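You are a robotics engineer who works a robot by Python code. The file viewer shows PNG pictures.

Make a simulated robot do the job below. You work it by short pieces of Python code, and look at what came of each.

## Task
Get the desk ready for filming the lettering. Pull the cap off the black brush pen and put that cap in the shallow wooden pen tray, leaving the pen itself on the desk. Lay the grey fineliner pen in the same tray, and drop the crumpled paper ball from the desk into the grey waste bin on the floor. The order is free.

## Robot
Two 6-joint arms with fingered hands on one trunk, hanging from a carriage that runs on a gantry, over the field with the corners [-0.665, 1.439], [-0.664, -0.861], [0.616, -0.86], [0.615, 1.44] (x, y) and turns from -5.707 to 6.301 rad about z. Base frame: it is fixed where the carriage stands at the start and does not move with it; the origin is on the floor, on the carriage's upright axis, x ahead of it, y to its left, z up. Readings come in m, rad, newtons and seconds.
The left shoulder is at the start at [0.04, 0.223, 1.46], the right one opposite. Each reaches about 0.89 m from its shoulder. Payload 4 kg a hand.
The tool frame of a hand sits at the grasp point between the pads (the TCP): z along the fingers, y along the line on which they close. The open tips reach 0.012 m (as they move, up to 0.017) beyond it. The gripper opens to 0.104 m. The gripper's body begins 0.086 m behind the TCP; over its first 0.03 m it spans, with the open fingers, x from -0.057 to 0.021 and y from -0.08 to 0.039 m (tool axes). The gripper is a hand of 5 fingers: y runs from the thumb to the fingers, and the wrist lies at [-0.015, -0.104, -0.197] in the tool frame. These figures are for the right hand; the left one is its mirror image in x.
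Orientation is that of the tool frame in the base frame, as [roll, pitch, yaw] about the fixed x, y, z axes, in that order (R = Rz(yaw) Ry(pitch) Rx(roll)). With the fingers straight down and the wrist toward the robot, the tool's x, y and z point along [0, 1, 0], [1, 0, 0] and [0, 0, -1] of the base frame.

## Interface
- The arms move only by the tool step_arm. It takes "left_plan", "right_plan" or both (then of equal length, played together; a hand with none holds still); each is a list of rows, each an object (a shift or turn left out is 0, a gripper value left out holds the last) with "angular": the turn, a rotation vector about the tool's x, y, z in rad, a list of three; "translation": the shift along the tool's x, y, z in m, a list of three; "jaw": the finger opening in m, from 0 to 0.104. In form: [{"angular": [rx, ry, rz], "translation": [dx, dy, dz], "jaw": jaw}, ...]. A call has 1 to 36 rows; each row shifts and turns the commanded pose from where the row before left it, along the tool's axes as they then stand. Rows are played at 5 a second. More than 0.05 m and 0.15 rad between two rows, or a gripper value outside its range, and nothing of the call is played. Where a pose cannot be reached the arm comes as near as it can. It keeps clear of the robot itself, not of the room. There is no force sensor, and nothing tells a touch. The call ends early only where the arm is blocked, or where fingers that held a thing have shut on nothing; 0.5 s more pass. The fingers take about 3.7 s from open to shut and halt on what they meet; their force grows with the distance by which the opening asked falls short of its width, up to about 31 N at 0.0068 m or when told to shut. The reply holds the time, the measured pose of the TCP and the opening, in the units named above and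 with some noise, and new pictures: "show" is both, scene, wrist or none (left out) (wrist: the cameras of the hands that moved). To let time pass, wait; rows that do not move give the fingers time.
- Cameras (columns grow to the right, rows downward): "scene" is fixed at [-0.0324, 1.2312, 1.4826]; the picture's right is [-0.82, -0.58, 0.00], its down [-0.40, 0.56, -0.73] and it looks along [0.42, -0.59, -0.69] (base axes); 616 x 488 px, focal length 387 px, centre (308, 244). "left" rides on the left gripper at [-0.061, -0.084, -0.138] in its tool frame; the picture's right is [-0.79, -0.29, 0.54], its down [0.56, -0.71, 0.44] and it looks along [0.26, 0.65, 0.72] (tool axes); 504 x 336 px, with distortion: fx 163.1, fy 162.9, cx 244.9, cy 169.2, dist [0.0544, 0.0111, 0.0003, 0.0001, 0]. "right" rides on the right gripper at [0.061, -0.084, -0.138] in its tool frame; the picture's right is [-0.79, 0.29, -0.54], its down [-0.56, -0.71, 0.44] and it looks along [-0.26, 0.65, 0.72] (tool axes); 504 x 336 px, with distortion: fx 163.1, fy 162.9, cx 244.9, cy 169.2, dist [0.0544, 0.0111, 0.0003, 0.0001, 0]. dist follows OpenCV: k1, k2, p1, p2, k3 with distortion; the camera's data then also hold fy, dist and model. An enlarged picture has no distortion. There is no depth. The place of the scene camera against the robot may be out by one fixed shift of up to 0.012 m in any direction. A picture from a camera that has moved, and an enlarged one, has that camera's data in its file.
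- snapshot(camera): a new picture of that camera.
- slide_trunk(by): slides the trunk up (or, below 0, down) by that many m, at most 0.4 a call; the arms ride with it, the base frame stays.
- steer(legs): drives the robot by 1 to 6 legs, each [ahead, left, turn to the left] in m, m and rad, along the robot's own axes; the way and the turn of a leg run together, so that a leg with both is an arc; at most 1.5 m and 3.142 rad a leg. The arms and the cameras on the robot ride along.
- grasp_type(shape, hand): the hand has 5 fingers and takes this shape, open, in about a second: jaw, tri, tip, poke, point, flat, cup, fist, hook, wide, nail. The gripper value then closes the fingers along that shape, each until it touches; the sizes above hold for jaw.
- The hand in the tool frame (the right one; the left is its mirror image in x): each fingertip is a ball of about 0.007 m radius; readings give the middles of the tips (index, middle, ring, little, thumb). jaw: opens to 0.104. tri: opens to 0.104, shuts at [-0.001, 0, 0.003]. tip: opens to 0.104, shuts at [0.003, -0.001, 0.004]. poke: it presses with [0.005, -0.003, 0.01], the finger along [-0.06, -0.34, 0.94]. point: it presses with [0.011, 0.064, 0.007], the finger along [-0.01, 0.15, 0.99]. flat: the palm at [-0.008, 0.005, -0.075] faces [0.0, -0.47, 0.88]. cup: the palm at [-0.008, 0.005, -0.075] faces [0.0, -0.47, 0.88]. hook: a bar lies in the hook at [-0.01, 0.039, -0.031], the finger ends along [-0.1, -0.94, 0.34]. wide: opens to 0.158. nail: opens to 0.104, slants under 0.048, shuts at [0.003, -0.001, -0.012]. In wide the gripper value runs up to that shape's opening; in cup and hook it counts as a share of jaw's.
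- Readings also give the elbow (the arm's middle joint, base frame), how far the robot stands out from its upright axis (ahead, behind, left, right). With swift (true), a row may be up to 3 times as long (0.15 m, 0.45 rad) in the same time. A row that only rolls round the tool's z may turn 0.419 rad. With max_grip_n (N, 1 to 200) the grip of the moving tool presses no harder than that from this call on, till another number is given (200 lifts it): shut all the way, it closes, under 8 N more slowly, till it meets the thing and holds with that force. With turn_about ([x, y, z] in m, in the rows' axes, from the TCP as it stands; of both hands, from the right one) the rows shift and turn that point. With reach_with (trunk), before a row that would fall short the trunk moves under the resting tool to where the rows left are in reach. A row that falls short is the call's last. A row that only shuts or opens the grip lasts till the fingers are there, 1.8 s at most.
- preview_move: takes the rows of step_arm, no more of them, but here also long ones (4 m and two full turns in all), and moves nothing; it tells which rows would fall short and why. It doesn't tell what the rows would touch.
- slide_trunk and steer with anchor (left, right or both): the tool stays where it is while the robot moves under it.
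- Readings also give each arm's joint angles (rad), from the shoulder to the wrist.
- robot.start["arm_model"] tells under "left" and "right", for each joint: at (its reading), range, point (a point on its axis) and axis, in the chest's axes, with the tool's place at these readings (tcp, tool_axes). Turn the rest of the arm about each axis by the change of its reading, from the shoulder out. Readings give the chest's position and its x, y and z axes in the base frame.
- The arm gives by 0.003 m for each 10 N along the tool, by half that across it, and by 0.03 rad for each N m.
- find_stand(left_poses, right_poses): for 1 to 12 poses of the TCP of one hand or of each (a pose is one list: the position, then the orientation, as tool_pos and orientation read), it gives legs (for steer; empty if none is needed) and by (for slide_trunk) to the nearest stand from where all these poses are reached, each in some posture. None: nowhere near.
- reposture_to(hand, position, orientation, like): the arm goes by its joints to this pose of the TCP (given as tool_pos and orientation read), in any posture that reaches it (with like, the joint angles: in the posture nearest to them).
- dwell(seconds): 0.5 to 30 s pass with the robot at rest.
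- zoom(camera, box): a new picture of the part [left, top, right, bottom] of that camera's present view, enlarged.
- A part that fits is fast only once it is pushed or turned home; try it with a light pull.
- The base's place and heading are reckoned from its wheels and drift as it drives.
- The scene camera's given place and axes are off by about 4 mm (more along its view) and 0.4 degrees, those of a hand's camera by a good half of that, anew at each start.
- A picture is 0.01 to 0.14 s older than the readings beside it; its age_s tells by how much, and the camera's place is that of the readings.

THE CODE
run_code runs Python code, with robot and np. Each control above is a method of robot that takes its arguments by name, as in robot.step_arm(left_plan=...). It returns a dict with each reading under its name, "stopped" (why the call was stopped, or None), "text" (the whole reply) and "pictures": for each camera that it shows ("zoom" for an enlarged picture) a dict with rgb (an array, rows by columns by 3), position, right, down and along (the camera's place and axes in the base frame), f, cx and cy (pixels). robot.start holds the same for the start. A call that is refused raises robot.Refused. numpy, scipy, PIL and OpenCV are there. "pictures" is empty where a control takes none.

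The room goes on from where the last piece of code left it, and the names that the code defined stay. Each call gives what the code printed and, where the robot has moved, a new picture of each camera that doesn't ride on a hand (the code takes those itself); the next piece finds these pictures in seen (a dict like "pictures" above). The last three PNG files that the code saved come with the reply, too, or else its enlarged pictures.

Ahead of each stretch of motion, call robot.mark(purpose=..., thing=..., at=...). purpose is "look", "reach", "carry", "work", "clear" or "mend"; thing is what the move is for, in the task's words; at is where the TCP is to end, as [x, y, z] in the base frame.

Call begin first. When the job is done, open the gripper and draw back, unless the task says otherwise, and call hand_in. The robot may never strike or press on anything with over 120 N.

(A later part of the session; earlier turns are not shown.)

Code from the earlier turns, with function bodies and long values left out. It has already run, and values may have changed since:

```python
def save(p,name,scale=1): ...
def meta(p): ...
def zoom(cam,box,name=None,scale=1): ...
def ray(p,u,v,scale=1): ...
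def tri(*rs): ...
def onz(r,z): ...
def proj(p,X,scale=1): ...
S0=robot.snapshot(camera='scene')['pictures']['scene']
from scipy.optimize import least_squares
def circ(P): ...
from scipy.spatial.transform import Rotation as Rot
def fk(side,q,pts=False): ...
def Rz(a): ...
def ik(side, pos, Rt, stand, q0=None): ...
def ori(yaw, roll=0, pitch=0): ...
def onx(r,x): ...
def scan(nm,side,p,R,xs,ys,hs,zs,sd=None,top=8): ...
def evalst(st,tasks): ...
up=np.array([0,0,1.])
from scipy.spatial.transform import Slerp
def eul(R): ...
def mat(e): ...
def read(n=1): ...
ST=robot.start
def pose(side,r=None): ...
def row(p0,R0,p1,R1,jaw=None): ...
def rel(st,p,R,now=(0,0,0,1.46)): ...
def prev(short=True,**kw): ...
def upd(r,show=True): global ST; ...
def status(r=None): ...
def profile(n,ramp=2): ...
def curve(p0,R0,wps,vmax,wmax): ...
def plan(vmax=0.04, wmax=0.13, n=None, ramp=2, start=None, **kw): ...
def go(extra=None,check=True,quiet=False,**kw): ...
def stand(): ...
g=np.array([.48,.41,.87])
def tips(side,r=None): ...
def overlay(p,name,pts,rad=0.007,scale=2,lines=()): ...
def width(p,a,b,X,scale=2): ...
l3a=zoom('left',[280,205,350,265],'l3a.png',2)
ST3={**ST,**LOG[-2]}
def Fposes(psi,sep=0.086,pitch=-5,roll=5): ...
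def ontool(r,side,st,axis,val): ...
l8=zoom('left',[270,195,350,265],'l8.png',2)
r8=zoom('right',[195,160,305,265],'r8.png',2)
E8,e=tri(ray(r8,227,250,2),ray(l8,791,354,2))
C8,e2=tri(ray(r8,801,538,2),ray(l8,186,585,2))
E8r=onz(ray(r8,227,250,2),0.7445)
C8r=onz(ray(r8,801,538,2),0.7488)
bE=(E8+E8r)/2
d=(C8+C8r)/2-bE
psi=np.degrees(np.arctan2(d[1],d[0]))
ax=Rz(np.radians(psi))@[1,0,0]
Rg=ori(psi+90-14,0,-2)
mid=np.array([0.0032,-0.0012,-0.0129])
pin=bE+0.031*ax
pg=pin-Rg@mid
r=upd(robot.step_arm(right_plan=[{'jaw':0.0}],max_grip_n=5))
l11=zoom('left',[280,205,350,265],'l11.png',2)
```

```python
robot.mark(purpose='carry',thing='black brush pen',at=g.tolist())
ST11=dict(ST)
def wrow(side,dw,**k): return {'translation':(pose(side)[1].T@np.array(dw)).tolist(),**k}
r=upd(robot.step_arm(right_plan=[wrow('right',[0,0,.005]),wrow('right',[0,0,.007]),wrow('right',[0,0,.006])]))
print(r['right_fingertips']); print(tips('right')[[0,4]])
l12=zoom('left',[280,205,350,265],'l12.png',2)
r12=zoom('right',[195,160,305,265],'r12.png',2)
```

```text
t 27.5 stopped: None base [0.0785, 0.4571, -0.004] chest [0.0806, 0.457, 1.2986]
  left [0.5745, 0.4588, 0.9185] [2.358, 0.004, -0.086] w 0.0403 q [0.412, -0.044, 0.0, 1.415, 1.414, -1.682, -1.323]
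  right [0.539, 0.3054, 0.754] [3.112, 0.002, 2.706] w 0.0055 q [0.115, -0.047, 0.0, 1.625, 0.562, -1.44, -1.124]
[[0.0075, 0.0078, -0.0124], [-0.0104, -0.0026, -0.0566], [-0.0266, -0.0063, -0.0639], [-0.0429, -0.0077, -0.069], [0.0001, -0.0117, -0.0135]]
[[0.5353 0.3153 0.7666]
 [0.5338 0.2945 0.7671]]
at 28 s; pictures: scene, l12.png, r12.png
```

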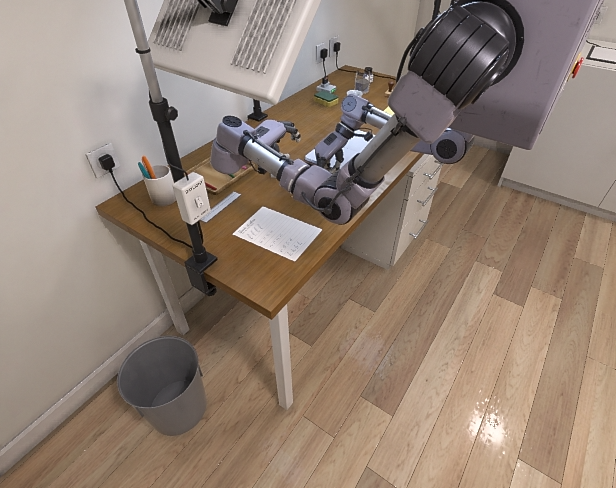

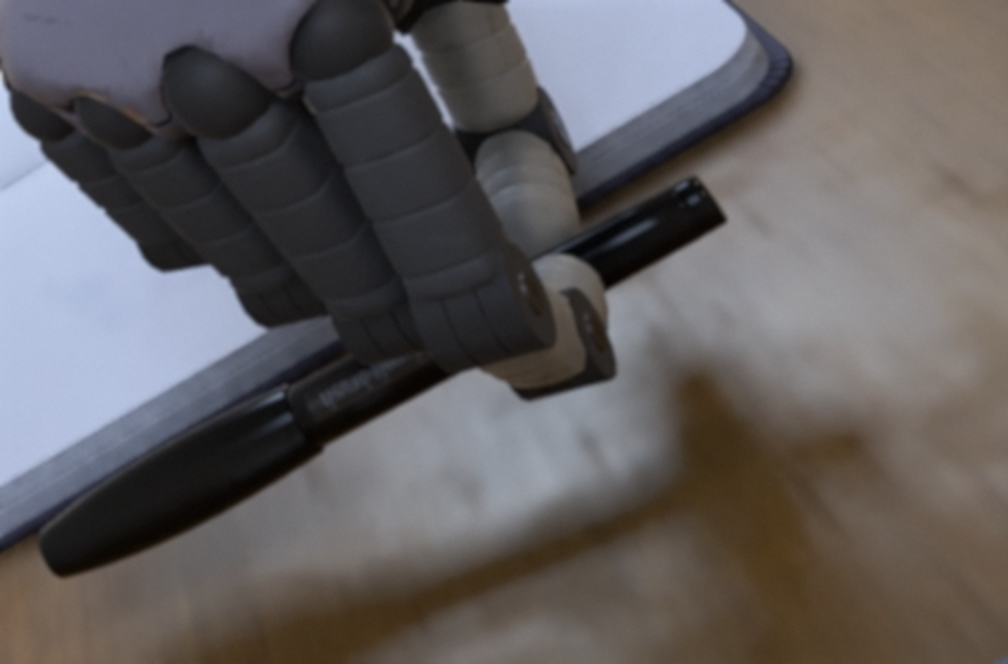

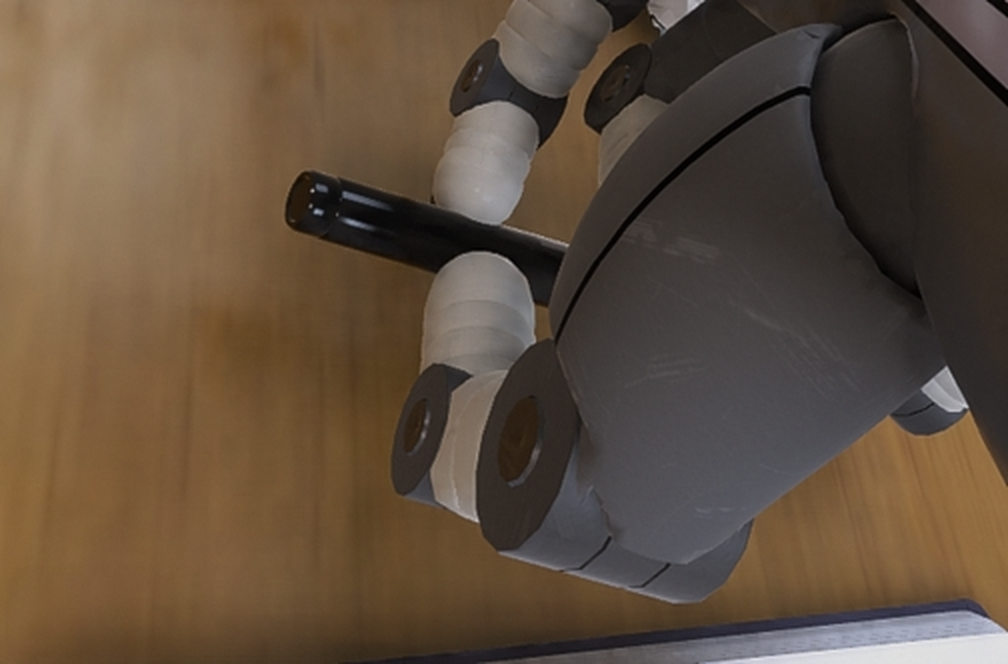

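```python
ST12=dict(ST)
def onplane(r,p,n):
    o,d=r; return o+d*((np.array(p)-o)@n)/(d@n)
nrm=np.cross(ax,up)
for nm,p,a,b in [('11',l11,(782,296),(78,578)),('12',l12,(714,198),(45,557))]:
    E=onplane(ray(p,*a,2),E8,nrm); C=onplane(ray(p,*b,2),E8,nrm); print(nm,E,C,np.degrees(np.arcsin((C-E)[2]/np.linalg.norm(C-E))))
robot.mark(purpose='reach',thing='cap of the black brush pen',at=[0.56,0.40,0.85])
r=upd(robot.grasp_type(shape='nail',hand='left')); print(r['right_fingertips'])
l13=zoom('left',[280,205,350,265],'l13.png',2)
r13=zoom('right',[195,160,305,265],'r13.png',2)
```

```text
11 [0.5054 0.313  0.7451] [0.6437 0.2861 0.7462] 0.43236387791736863
12 [0.5052 0.313  0.7658] [0.6467 0.2855 0.7528] -5.1556608832292685
t 28.4 stopped: None base [0.0785, 0.4571, -0.004] chest [0.0806, 0.457, 1.2986]
  left [0.5745, 0.4588, 0.9185] [2.358, 0.004, -0.086] w 0.0962 q [0.412, -0.044, 0.0, 1.417, 1.414, -1.682, -1.323]
  right [0.5391, 0.3053, 0.7537] [3.112, 0.002, 2.706] w 0.0055 q [0.117, -0.045, 0.0, 1.623, 0.562, -1.44, -1.124]
[[0.0075, 0.0078, -0.0124], [-0.0104, -0.0026, -0.0566], [-0.0266, -0.0063, -0.0639], [-0.0429, -0.0077, -0.069], [0.0001, -0.0117, -0.0135]]
at 29 s; pictures: scene, l13.png, r13.png
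```

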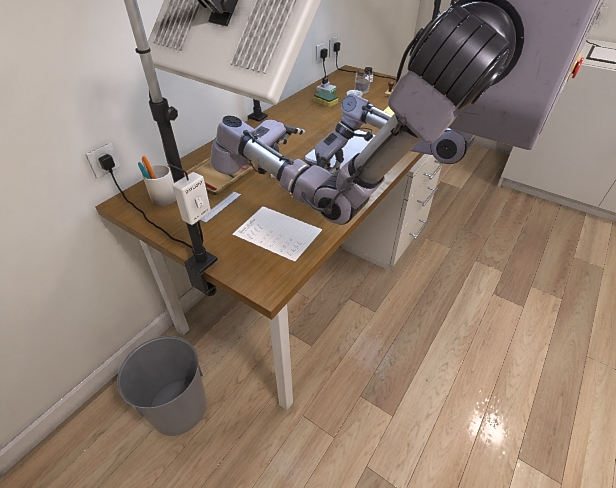

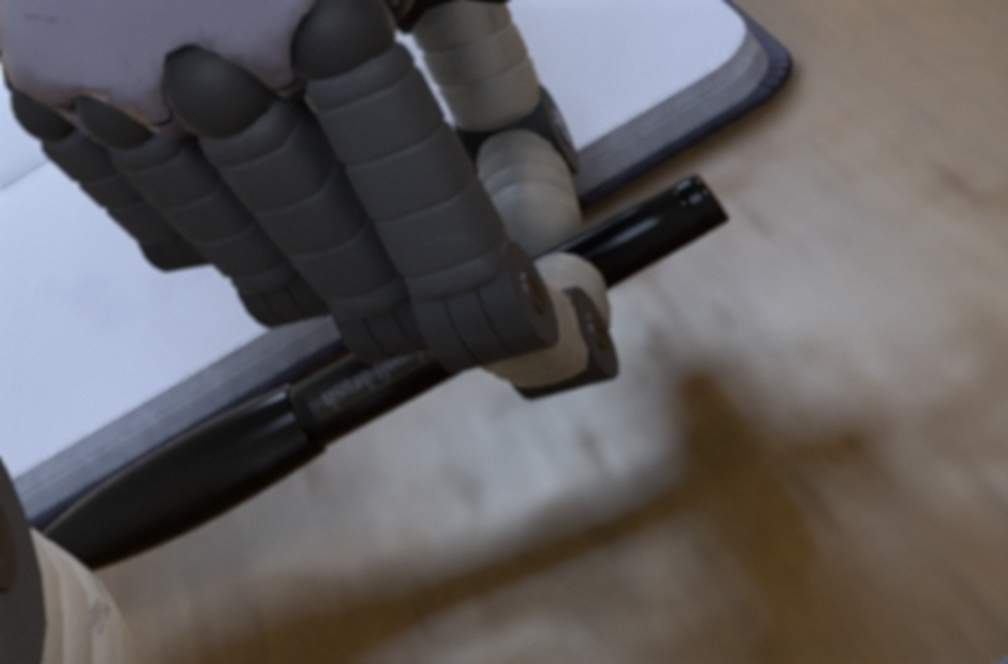

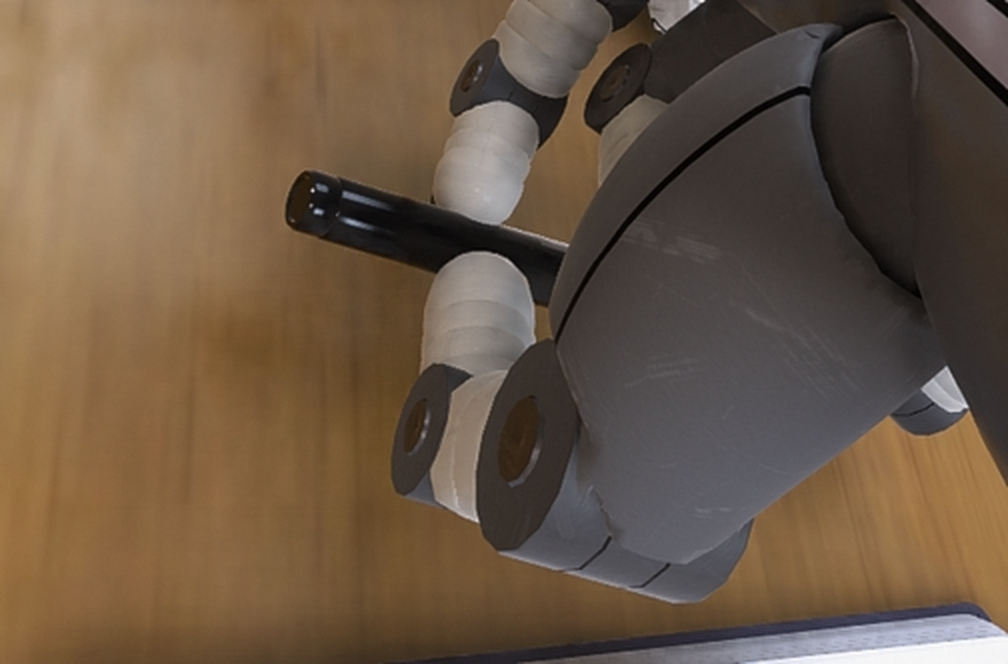

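```python
def handmodel(side):
    S=[]
    def cap(a,b,r,n=5): 
        for t in np.linspace(0,1,n): S.append([*(np.array(a)*(1-t)+np.array(b)*t),r])
    mcp=[(0.011,0.03,-0.075),(-0.01,0.032,-0.075),(-0.03,0.022,-0.076),(-0.048,0.01,-0.08)]
    pip=[(0.011,0.048,-0.032),(-0.01,0.033,-0.027),(-0.031,0.0255,-0.032),(-0.049,0.0104,-0.039)]
    dip=[(0.009,0.036,-0.017),(-0.01,0.005,-0.028),(-0.028,-0.002,-0.035),(-0.045,-0.01,-0.045)]
    tp=[(0.007,0.024,-0.012),(-0.01,-0.003,-0.052),(-0.026,-0.007,-0.06),(-0.042,-0.009,-0.066)]
    for a,b,c,d in zip(mcp,pip,dip,tp): cap(a,b,.0105); cap(b,c,.009); cap(c,d,.008); cap(a,(a[0]*.8-.003,-0.045,-0.125),.013,7)
    cap((0,-0.027,-0.013),(0,-0.046,-0.025),.009); cap((0,-0.046,-0.025),(0.005,-0.057,-0.06),.011); cap((0.005,-0.057,-0.06),(0.008,-0.04,-0.11),.016)
    S.append([0.065,-0.09,-0.146,.026]); S.append([-0.015,-0.075,-0.155,.045]); S.append([-0.015,-0.104,-0.197,.06])
    S=np.array(S)
    if side=='left': S[:,0]*=-1
    return S
HM={s:handmodel(s) for s in ('left','right')}
def gap(pl,Rl,pr,Rr):
    a=HM['left'][:,:3]@Rl.T+pl; b=HM['right'][:,:3]@Rr.T+pr
    D=np.linalg.norm(a[:,None]-b[None],axis=2)-HM['left'][:,3][:,None]-HM['right'][:,3][None]
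    i,j=np.unravel_index(D.argmin(),D.shape); return round(D.min(),4),HM['left'][i,:3],HM['right'][j,:3]
P,R=pose('right'); aw=np.array([np.cos(np.radians(-11)),np.sin(np.radians(-11)),-0.075]); aw/=np.linalg.norm(aw)
aR=R.T@aw; oR=np.array([0.0038,-0.002,-0.0105]); print('pen dir in right tool',aR)
def frame_from(a_tool,R0,sign):
    # rotate tool so a_tool lies along sign*x of R0
    v=np.cross(a_tool,[sign,0,0]); ang=np.arcsin(np.linalg.norm(v)); return R0@Rot.from_rotvec(v/np.linalg.norm(v)*ang).as_matrix()
aL=np.array([np.cos(np.radians(15)),np.sin(np.radians(15)),0]); oL=np.array([-0.0037,-0.0012,-0.0128])
now=stand()
def meet(G,yw,tr,tl,s=0.079):
    a=Rz(np.radians(yw))@[1,0,0]; Rr=frame_from(aR,ori(yw+90,0,-tr),-1); Rl=frame_from(aL,ori(yw-90,0,-tl),1)
    return a,np.array(G)-Rr@oR,Rr,np.array(G)+s*a-Rl@oL,Rl
for G,yw,tr,tl in [((.48,.41,.865),-5,40,55),((.48,.40,.86),-5,30,55),((.48,.39,.86),-8,25,55),((.48,.40,.85),-5,40,45),((.48,.39,.85),-5,20,45)]:
    a,pr,Rr,pl,Rl=meet(G,yw,tr,tl)
    print(G,yw,tr,tl,gap(pl,Rl,pr,Rr))
    for side,p,R_ in (('right',pr,Rr),('left',pl,Rl),('left',pl+.05*a,Rl)):
        q,e,mg,PP=ik(side,p,R_,now,ST[side+'_joint angles']); print('   ',side,q.round(2),round(e,4),'wrist',PP[5].round(3))
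```

```text
pen dir in right tool [-0.9676  0.2382  0.0838]
(0.48, 0.41, 0.865) -5 40 55 (np.float64(0.013), array([-0.0075,  0.027 , -0.0133]), array([-0.049 ,  0.0104, -0.039 ]))
    right [-0.09  0.    0.    1.91  1.26 -1.34 -1.16] 0.0 wrist [0.441 0.215 0.942]
    left [ 0.34 -0.13  0.    1.19  1.47 -1.45 -1.39] 0.0 wrist [0.569 0.614 0.885]
    left [ 0.57 -0.12  0.    0.83  1.51 -1.43 -1.53] 0.0 wrist [0.618 0.61  0.885]
(0.48, 0.4, 0.86) -5 30 55 (np.float64(0.0127), array([-0.009,  0.036, -0.017]), array([-0.049 ,  0.0104, -0.039 ]))
    right [-0.08 -0.06  0.    1.98  1.02 -1.44 -1.11] 0.0 wrist [0.442 0.221 0.971]
    left [ 0.35 -0.15  0.    1.16  1.45 -1.44 -1.42] 0.0 wrist [0.569 0.604 0.88 ]
    left [ 0.59 -0.14  0.    0.77  1.51 -1.41 -1.57] 0.0 wrist [0.618 0.6   0.88 ]
(0.48, 0.39, 0.86) -8 25 55 (np.float64(0.0127), array([-0.009,  0.036, -0.017]), array([-0.049 ,  0.0104, -0.039 ]))
    right [-0.1  -0.1   0.    2.03  0.88 -1.47 -1.07] 0.0 wrist [0.435 0.223 0.986]
    left [ 0.4  -0.18  0.    1.08  1.44 -1.47 -1.44] 0.0 wrist [0.579 0.589 0.88 ]
    left [ 0.71 -0.16  0.    0.55  1.51 -1.43 -1.67] 0.0 wrist [0.629 0.582 0.88 ]
(0.48, 0.4, 0.85) -5 40 45 (np.float64(0.0127), array([-0.009,  0.036, -0.017]), array([-0.049 ,  0.0104, -0.039 ]))
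    right [-0.09  0.04  0.    1.86  1.31 -1.32 -1.2 ] 0.0 wrist [0.441 0.205 0.927]
    left [ 0.33 -0.2   0.    1.27  1.22 -1.45 -1.33] 0.0 wrist [0.568 0.597 0.906]
    left [ 0.53 -0.18  0.    0.95  1.27 -1.39 -1.44] 0.0 wrist [0.618 0.593 0.906]
(0.48, 0.39, 0.85) -5 20 45 (np.float64(0.0141), array([-0.011 ,  0.0435, -0.0427]), array([-0.0485,  0.0102, -0.0595]))
    right [-0.06 -0.15  0.    2.    0.78 -1.55 -1.12] 0.0 wrist [0.444 0.233 0.99 ]
    left [ 0.33 -0.22  0.    1.26  1.2  -1.44 -1.34] 0.0 wrist [0.568 0.587 0.906]
    left [ 0.54 -0.2   0.    0.94  1.26 -1.38 -1.44] 0.0 wrist [0.618 0.583 0.906]
at 29 s; pictures: none, as the robot has not moved
```

```python
G=np.array([.48,.41,.86]); a2,pr,Rr,pl,Rl=meet(G,-5,40,50)
P,R=pose('right'); Rm=Slerp([0,1],Rot.from_matrix([R,Rr]))(0.25).as_matrix()
kw=dict(right=[(P+[-0.005,0.008,0.04],Rm),(pr,Rr)],left=[(pl-0.04*Rl[:,2]+0.006*a2,Rl)],left_jaw=0.036,vmax=0.018,wmax=0.07)
plx=plan(**kw)
def play(side,rows):
    p,R=pose(side); out=[]
    for w in rows:
        p=p+R@w.get('translation',[0,0,0]); R=R@Rot.from_rotvec(w.get('angular',[0,0,0])).as_matrix(); out.append((p,R))
    return out
print([gap(*l,*r_)[0] for l,r_ in zip(play('left',plx['left_plan']),play('right',plx['right_plan']))])
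robot.mark(purpose='carry',thing='black brush pen',at=pr.tolist())
r=go(**kw); print(r['right_fingertips'],r['left_fingertips'])
l14=zoom('left',[205,130,335,260],'l14.png',2)
r14=zoom('right',[195,150,335,275],'r14.png',2)
u=proj(S0,G+0.05*a2); s14=zoom('scene',[u[0]-45,u[1]-36,u[0]+45,u[1]+36],'s14.png',1.5)
```

```text
[np.float64(0.1386), np.float64(0.1286), np.float64(0.1158), np.float64(0.1064), np.float64(0.0922), np.float64(0.0766), np.float64(0.0629), np.float64(0.0531), np.float64(0.0486), np.float64(0.0379), np.float64(0.0349), np.float64(0.0355)]
t 32.4 stopped: None base [0.0785, 0.4571, -0.004] chest [0.0806, 0.4569, 1.2986]
  left [0.5701, 0.422, 0.8792] [2.287, 0.204, 0.083] w 0.036 q [0.328, -0.099, 0.0, 1.347, 1.398, -1.489, -1.253]
  right [0.488, 0.4176, 0.8522] [2.452, -0.091, 2.812] w 0.0055 q [-0.086, 0.002, 0.0, 1.885, 1.269, -1.332, -1.175]
[[0.0075, 0.0078, -0.0124], [-0.0104, -0.0026, -0.0566], [-0.0266, -0.0063, -0.0639], [-0.0429, -0.0077, -0.069], [0.0001, -0.0117, -0.0135]] [[-0.0082, 0.0244, -0.0121], [0.0095, -0.0036, -0.0472], [0.0254, -0.0073, -0.0545], [0.0417, -0.01, -0.0617], [-0.0006, -0.025, -0.0133]]
at 32 s; pictures: scene, l14.png, r14.png, s14.png
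```

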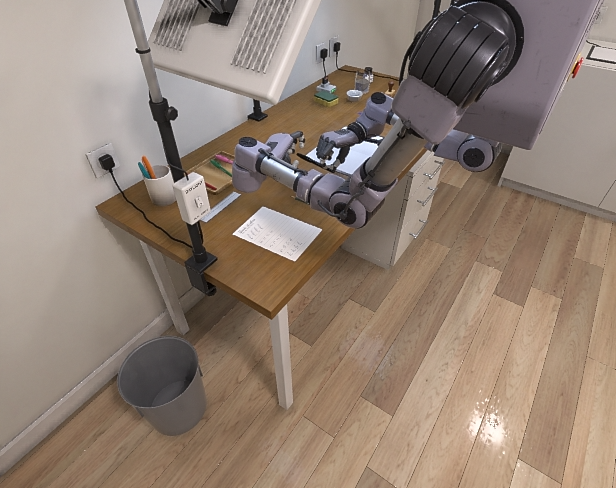

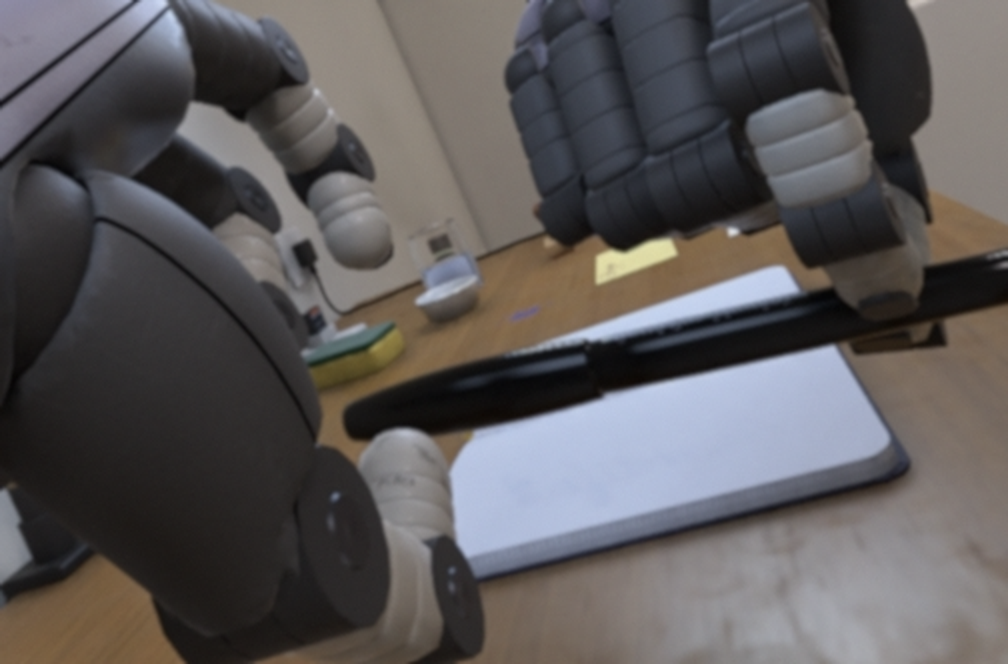

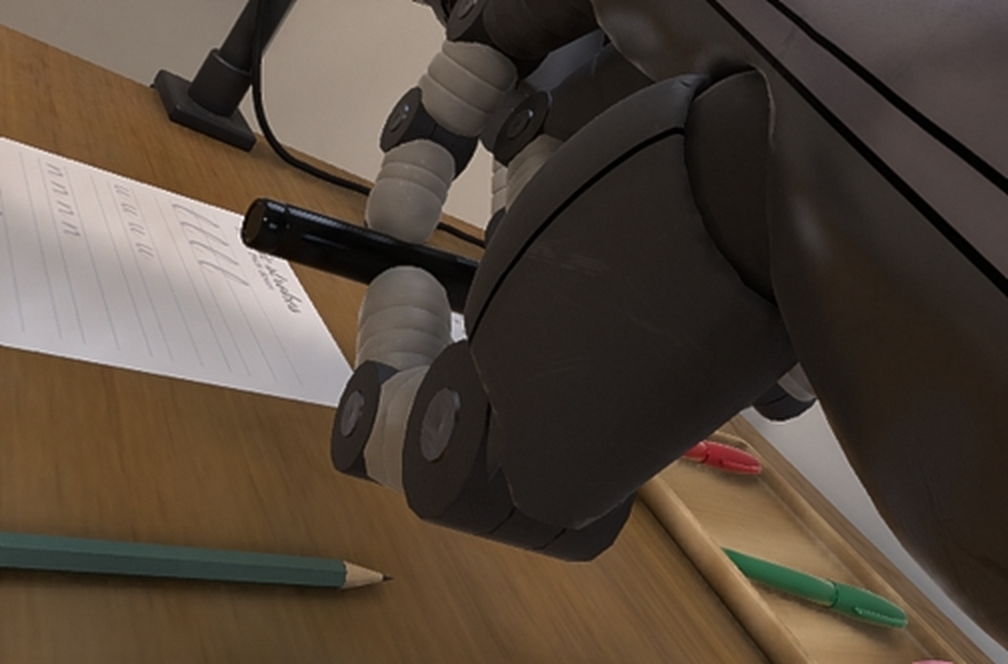

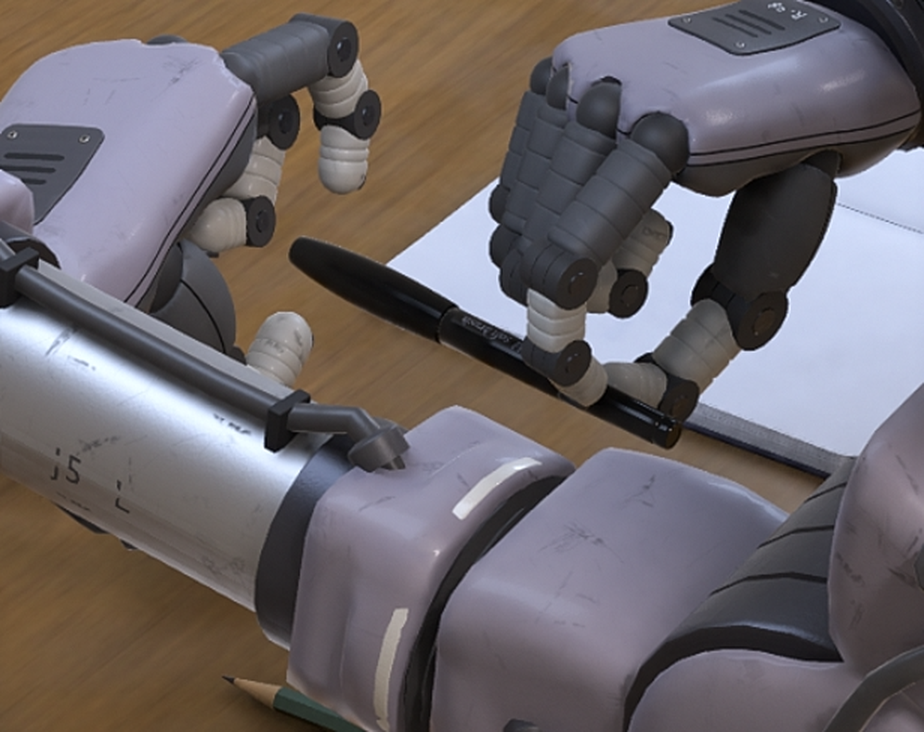

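```python
ST14=dict(ST)
TL=tips('left'); TR=tips('right')
obs=[(TL[0],(342,171)),(TL[4],(287,337)),(TR[0],(584,383))]
off=np.array([np.array(o)-proj(s14,X,1.5) for X,o in obs]); print('scene offsets',off); so=off.mean(0)
print('left cam tips',proj(l14,TL[0],2),proj(l14,TL[4],2),proj(l14,TR[0],2))
print('right cam tips',proj(r14,TR[0],2),proj(r14,TR[4],2))
def fitpen(obs,x0):
    def f(x):
        a=np.array([np.cos(x[3])*np.cos(x[4]),np.sin(x[3])*np.cos(x[4]),np.sin(x[4])]); o=[]
        for s,(oo,d) in obs: o+=list(np.cross(x[:3]+s*a-oo,d))
        return o
    r=least_squares(f,x0); x=r.x
    return x[:3],np.array([np.cos(x[3])*np.cos(x[4]),np.sin(x[3])*np.cos(x[4]),np.sin(x[4])]),np.linalg.norm(r.fun.reshape(-1,3),axis=1)
sr=lambda u,v: ray(s14,u-so[0],v-so[1],1.5)
E,aP,res=fitpen([(0,sr(675,436)),(.082,sr(448,326)),(.1402,sr(293,249)),(0,ray(r14,254,222,2)),(.082,ray(l14,593,370,2)),(.1402,ray(l14,346,423,2))],[*G,0,0])
print(E,aP,res,'pinch',E+.031*aP,(TR[0]+TR[4])/2,'cap',E+.108*aP)
print('rel left tool',pose('left')[1].T@(E+.108*aP-pose('left')[0]),pose('left')[1].T@aP)
print('rel right tool',pose('right')[1].T@(E+.031*aP-pose('right')[0]),pose('right')[1].T@aP)
```

```text
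scene offsets [[  6.0786 -27.9908]
 [  9.3276 -27.925 ]
 [  6.9308 -32.5174]]
left cam tips [352.8131 243.7396] [392.1016 479.6645] [874.1566 279.1726]
right cam tips [401.4341 218.4518] [406.5084 327.8613]
[0.4526 0.4138 0.8589] [ 0.9963 -0.0521  0.0684] [0.0007 0.0005 0.0008 0.0004 0.0006 0.0014] pinch [0.4835 0.4121 0.861 ] [0.482  0.4093 0.8613] cap [0.5602 0.4081 0.8662]
rel left tool [-0.0082 -0.0027  0.0196] [ 0.9542  0.2899 -0.074 ]
rel right tool [ 0.0033  0.0003 -0.0108] [-0.9494  0.3095  0.0539]
at 32 s; pictures: none, as the robot has not moved
```

```python
def align(R,a_tool,a_world):
    w=R@a_tool; v=np.cross(w,a_world); return Rot.from_rotvec(v/np.linalg.norm(v)*np.arcsin(np.linalg.norm(v))).as_matrix()@R
Rl=align(pose('left')[1],aL,aP); oL=np.array([-0.0040,-0.0008,-0.0112])
pl=E+0.104*aP-Rl@oL
print(gap(pl,Rl,*pose('right')))
robot.mark(purpose='reach',thing='cap of the black brush pen',at=pl.tolist())
r=go(left=[(pl,Rl)],left_jaw=0.025,vmax=0.009,ramp=1); print(r['left_fingertips'])
l15=zoom('left',[215,145,335,255],'l15.png',2)
s15=zoom('scene',[u[0]-35,u[1]-28,u[0]+25,u[1]+20],'s15.png',1.5)
```

```text
(np.float64(0.0085), array([-0.007,  0.024, -0.012]), array([-0.049 ,  0.0104, -0.039 ]))
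t 33.9 stopped: None base [0.0785, 0.4571, -0.004] chest [0.0806, 0.4571, 1.2986]
  left [0.5615, 0.4015, 0.8579] [2.274, 0.127, 0.116] w 0.023 q [0.279, -0.147, 0.0, 1.34, 1.363, -1.433, -1.386]
  right [0.488, 0.4177, 0.8521] [2.451, -0.093, 2.811] w 0.0055 q [-0.086, 0.002, 0.0, 1.885, 1.269, -1.332, -1.175]
[[-0.0081, 0.0182, -0.011], [0.0095, -0.0036, -0.0472], [0.0258, -0.0068, -0.056], [0.0417, -0.01, -0.0617], [-0.0006, -0.0204, -0.0125]]
at 34 s; pictures: scene, l15.png, s15.png
```

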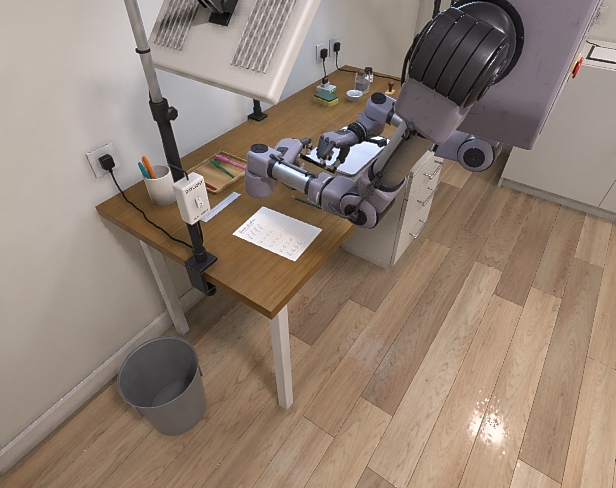

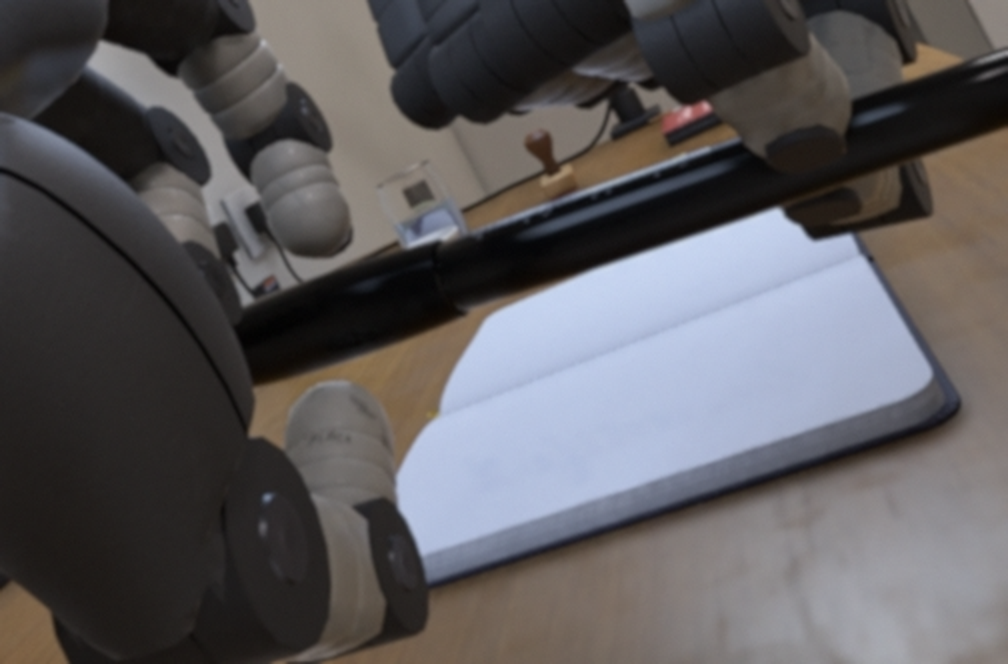

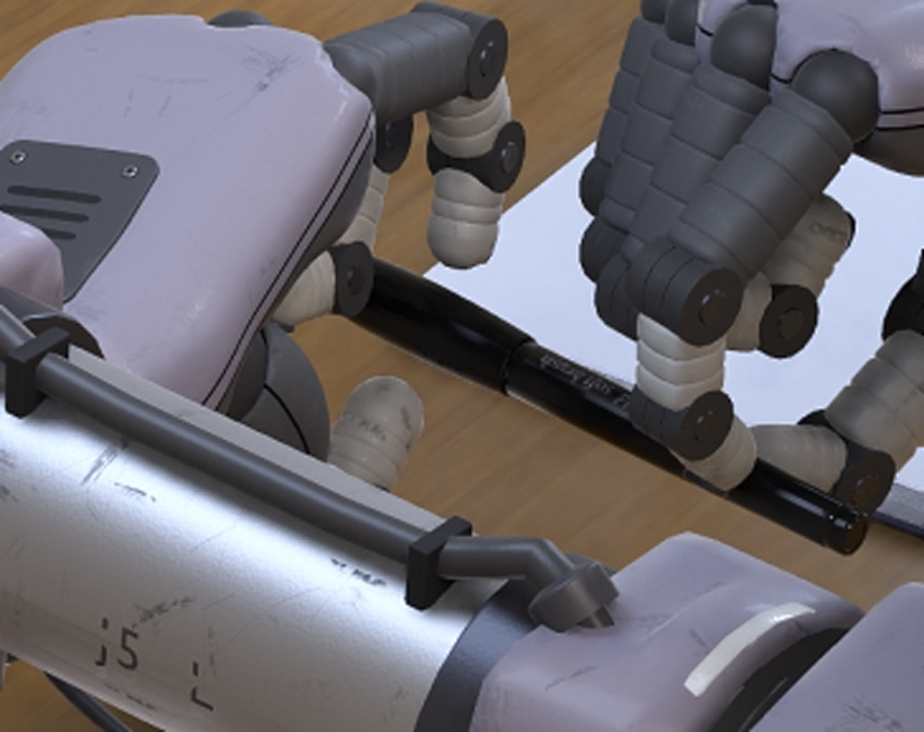

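```python
TL=tips('left'); M=(TL[0]+TL[4])/2; P,R=pose('left')
o_s=np.array([427,321])-(proj(s15,TL[0],1.5)+proj(s15,TL[4],1.5))/2
o_l=np.array([325,322])-(proj(l15,TL[0],2)+proj(l15,TL[4],2))/2; print(o_s,o_l)
sr=lambda u,v: ray(s15,u-o_s[0],v-o_s[1],1.5); lr=lambda u,v: ray(l15,u-o_l[0],v-o_l[1],2)
J,e=tri(sr(519,368),lr(450,278)); print('joint rel mid',R.T@(J-M),e)
J2,e=tri(sr(519,368),lr(450,278),ray(l14,593-o_l[0],370-o_l[1],2)); print('joint rel mid (3 views)',R.T@(J2-M),e)
for j in (J,J2):
    c=j+aP*((M-j)@aP); print('s',.082+(M-j)@aP,'cap centre rel mid',R.T@(c-M))
print('pinch line . pen',(TL[0]-TL[4])@aP)
```

```text
[ 17.1214 -52.188 ] [  3.2127 -22.5568]
joint rel mid [-0.0208 -0.0056  0.0022] [np.float64(0.0001830096032941773), np.float64(0.00018300960329419732)]
joint rel mid (3 views) [-0.0204 -0.0058  0.0032] [np.float64(0.00026488096902930954), np.float64(0.0007908771475134539), np.float64(0.00101337914522487)]
s 0.10359171930826308 cap centre rel mid [ 0.     -0.0001  0.0023]
s 0.10315954173612259 cap centre rel mid [ 0.0001 -0.0004  0.0033]
pinch line . pen 0.0025895131592019653
at 34 s; pictures: none, as the robot has not moved
```

```python
r=upd(robot.step_arm(left_plan=[{'translation':[0,0,0.0015]},{'jaw':0.0}],max_grip_n=12)); print(r['left_fingertips'][0],r['left_fingertips'][4])
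r=upd(robot.step_arm(right_plan=[{'jaw':0.0}],max_grip_n=12)); print(r['left_fingertips'][0],r['left_fingertips'][4],r['right_fingertips'][0],r['right_fingertips'][4])
l16=zoom('left',[215,145,335,255],'l16.png',2)
s16=zoom('scene',[u[0]-35,u[1]-28,u[0]+25,u[1]+20],'s16.png',1.5)
r16=zoom('right',[195,150,335,275],'r16.png',2)
```

```text
t 35.6 stopped: None base [0.0785, 0.4571, -0.004] chest [0.0806, 0.457, 1.2986]
  left [0.5615, 0.4007, 0.8571] [2.274, 0.128, 0.116] w 0.0084 q [0.281, -0.148, 0.0, 1.337, 1.361, -1.431, -1.386]
  right [0.4881, 0.4176, 0.852] [2.451, -0.093, 2.811] w 0.0054 q [-0.086, 0.002, 0.0, 1.885, 1.267, -1.332, -1.175]
[-0.0073, 0.009, -0.0124] [0.0006, -0.0136, -0.0139]
t 36.3 stopped: None base [0.0785, 0.4571, -0.004] chest [0.0806, 0.457, 1.2986]
  left [0.5615, 0.4006, 0.8571] [2.274, 0.128, 0.116] w 0.0078 q [0.281, -0.148, 0.0, 1.337, 1.363, -1.431, -1.386]
  right [0.4881, 0.4177, 0.8521] [2.451, -0.093, 2.811] w 0.0045 q [-0.086, 0.002, 0.0, 1.885, 1.269, -1.332, -1.175]
[-0.0073, 0.009, -0.0124] [0.0002, -0.0121, -0.0133] [0.0067, 0.0073, -0.0119] [0.0006, -0.0098, -0.0125]
at 36 s; pictures: scene, l16.png, s16.png, r16.png
```

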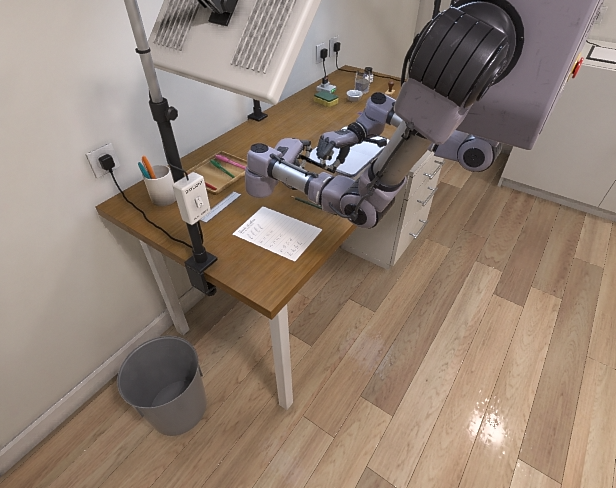

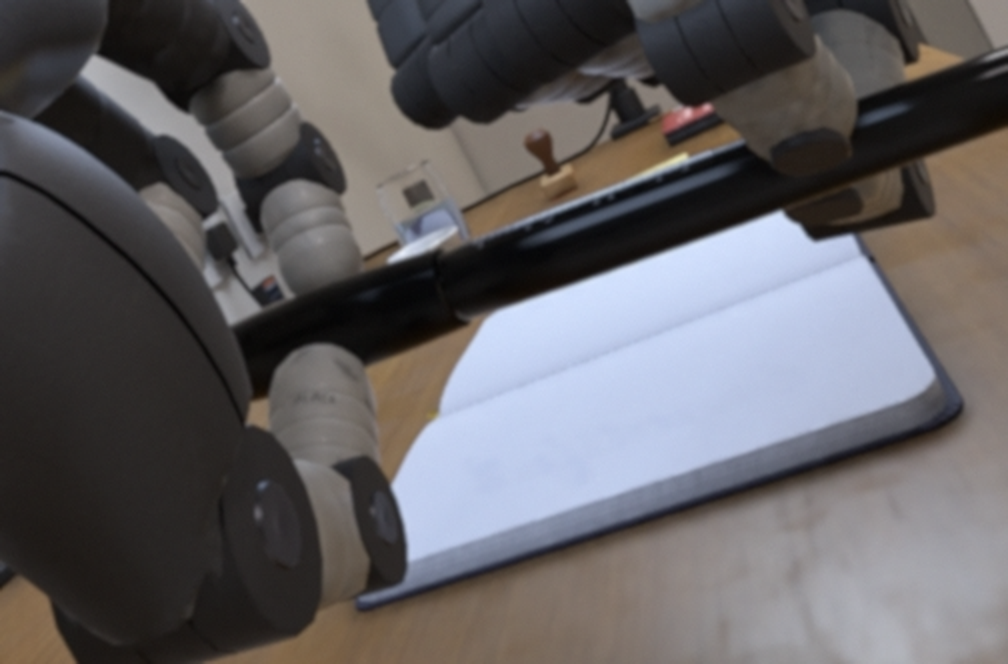

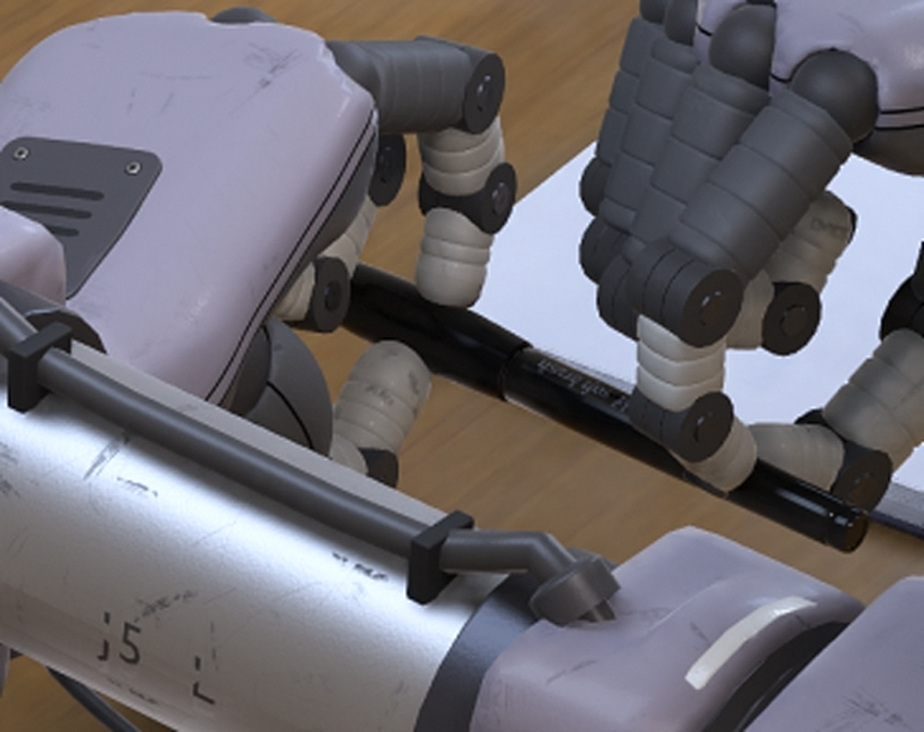

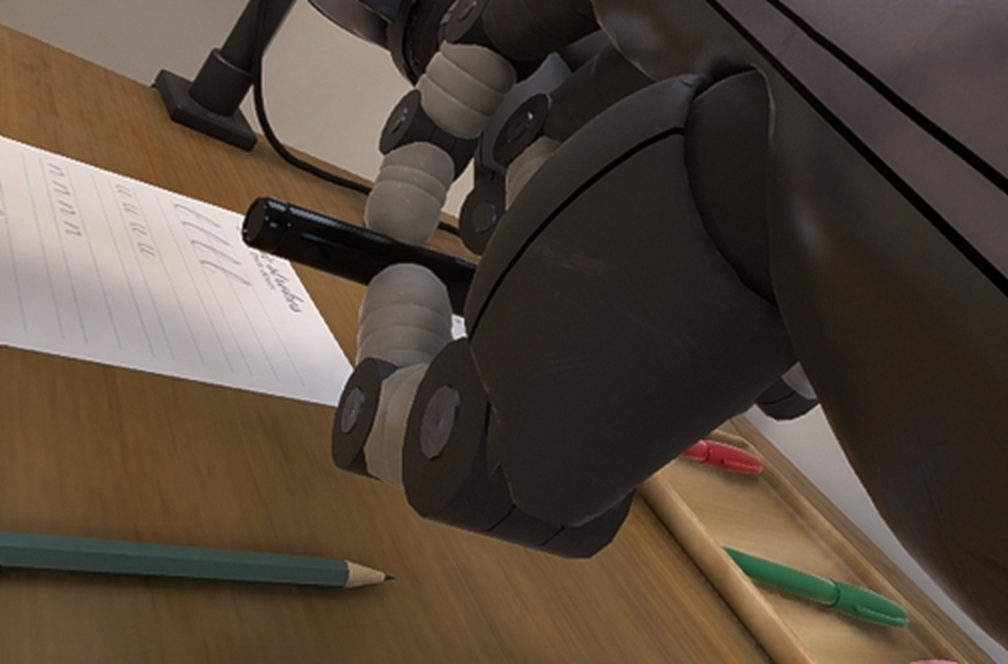

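```python
ST16=dict(ST)
TL=tips('left'); TR=tips('right')
cl=(TL[0]+TL[4])/2+0.0015*pose('left')[1][:,2]; cr=(TR[0]+TR[4])/2+0.0022*pose('right')[1][:,2]
a3=(cl-cr)/np.linalg.norm(cl-cr); print(a3,aP); aP2=(a3+aP)/2; aP2/=np.linalg.norm(aP2)
robot.mark(purpose='work',thing='cap of the black brush pen',at=(pose('left')[0]+0.055*aP2).tolist())
r=upd(robot.step_arm(left_plan=[wrow('left',0.0025*aP2)]*4)); print(r['left_fingertips'][0],r['left_fingertips'][4],r['right_fingertips'][0],r['right_fingertips'][4])
l17=zoom('left',[215,145,335,255],'l17.png',2)
s17=zoom('scene',[u[0]-35,u[1]-28,u[0]+25,u[1]+20],'s17.png',1.5)
r17=zoom('right',[195,150,335,275],'r17.png',2)
```

```text
[ 0.998  -0.0248  0.0579] [ 0.9963 -0.0521  0.0684]
t 37.6 stopped: None base [0.0785, 0.4571, -0.004] chest [0.0807, 0.457, 1.2986]
  left [0.5695, 0.398, 0.8574] [2.273, 0.126, 0.117] w 0.0079 q [0.312, -0.147, 0.0, 1.293, 1.367, -1.426, -1.396]
  right [0.4881, 0.4176, 0.852] [2.451, -0.093, 2.811] w 0.0038 q [-0.086, 0.002, 0.0, 1.885, 1.267, -1.332, -1.173]
[-0.0073, 0.009, -0.0124] [-0.0005, -0.0132, -0.0144] [0.0067, 0.0073, -0.0119] [-0.0004, -0.0097, -0.0147]
at 38 s; pictures: scene, l17.png, s17.png, r17.png
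```

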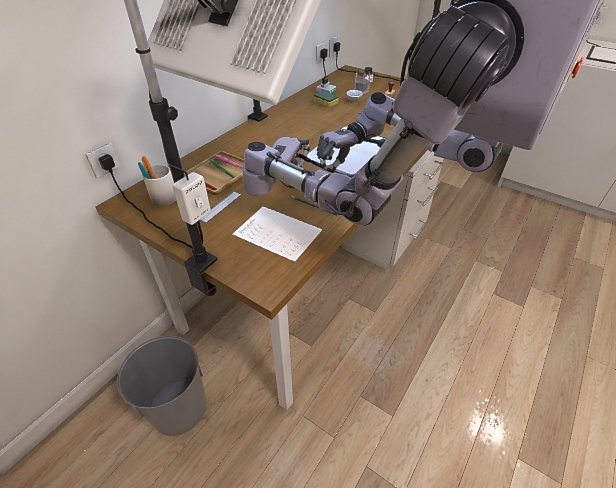

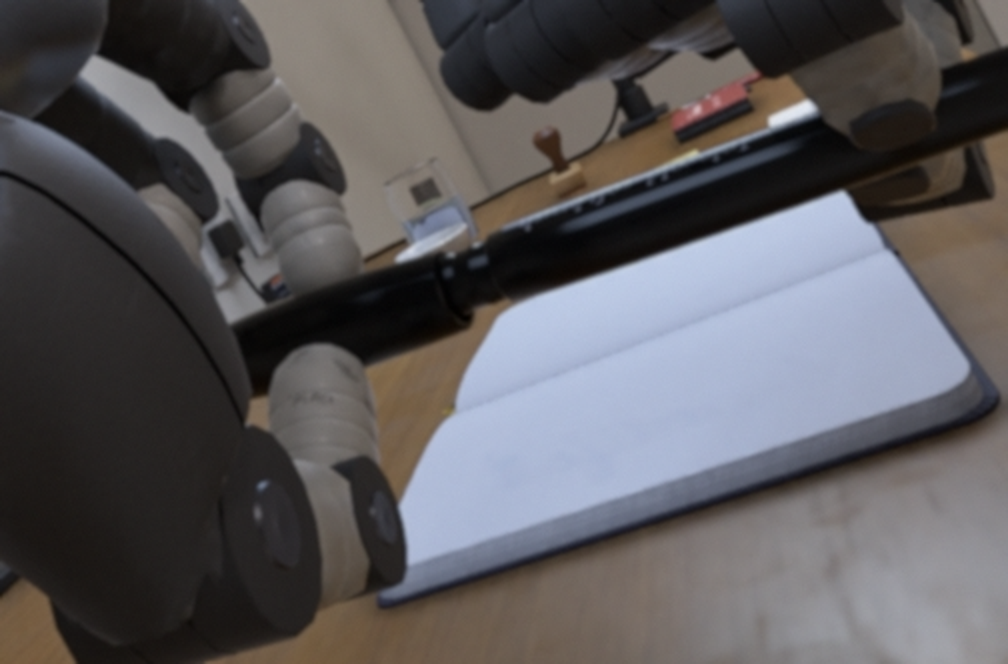

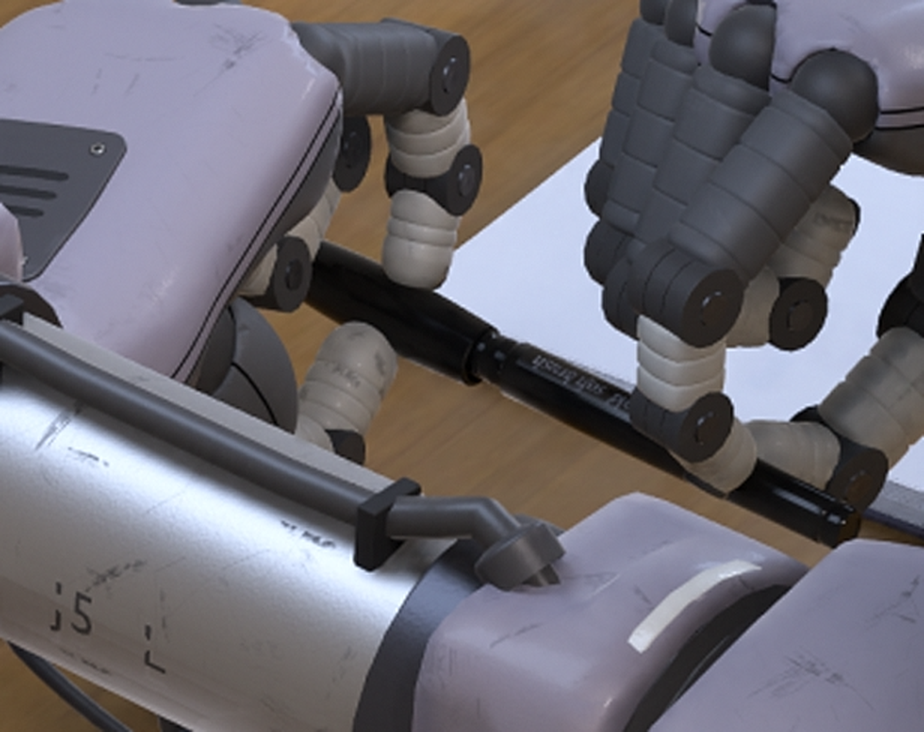

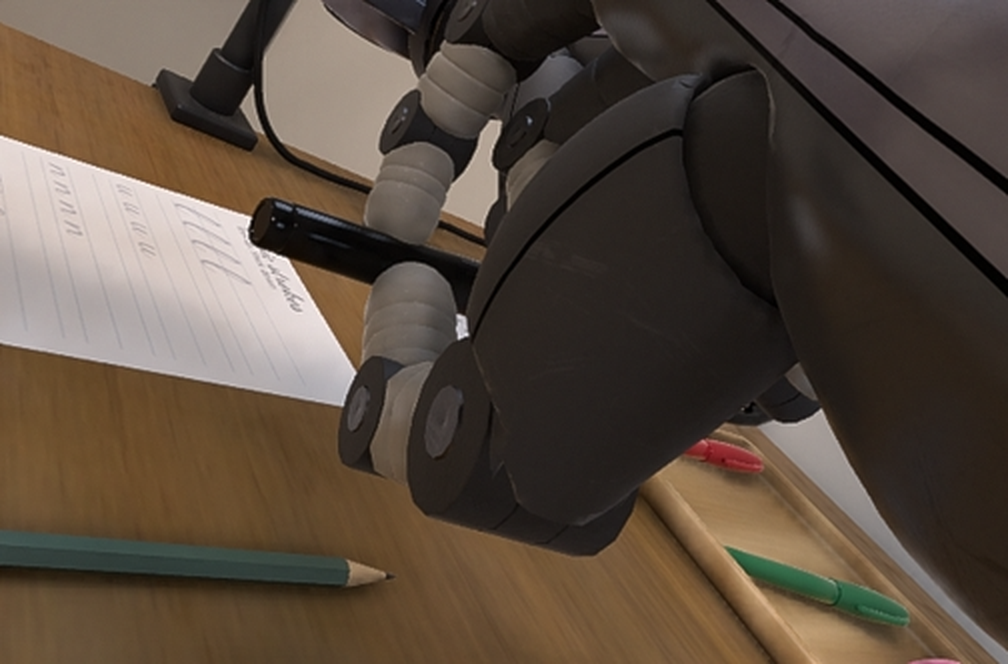

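```python
w=np.diff(np.r_[0,profile(7,1)])
r=upd(robot.step_arm(left_plan=[wrow('left',0.032*k*aP2) for k in w],right_plan=[wrow('right',-0.018*k*aP2) for k in w],max_grip_n=8)); print(r['left_fingertips'][0],r['left_fingertips'][4],r['right_fingertips'][0],r['right_fingertips'][4])
l18=zoom('left',[215,115,405,255],'l18.png',2)
s18=zoom('scene',[u[0]-37,u[1]-32,u[0]+28,u[1]+20],'s18.png',1.5)
r18=zoom('right',[195,150,335,275],'r18.png',2)
```

```text
t 39.3 stopped: None base [0.0785, 0.4571, -0.004] chest [0.0806, 0.457, 1.2986]
  left [0.6016, 0.3979, 0.8613] [2.275, 0.127, 0.117] w 0.0084 q [0.431, -0.134, 0.0, 1.126, 1.393, -1.405, -1.445]
  right [0.4682, 0.4175, 0.8515] [2.45, -0.092, 2.811] w 0.0041 q [-0.141, 0.005, 0.0, 1.934, 1.272, -1.328, -1.18]
[-0.0073, 0.009, -0.0124] [0.0014, -0.0144, -0.013] [0.0067, 0.0073, -0.0119] [0.0009, -0.0114, -0.0132]
at 39 s; pictures: scene, l18.png, s18.png, r18.png
```

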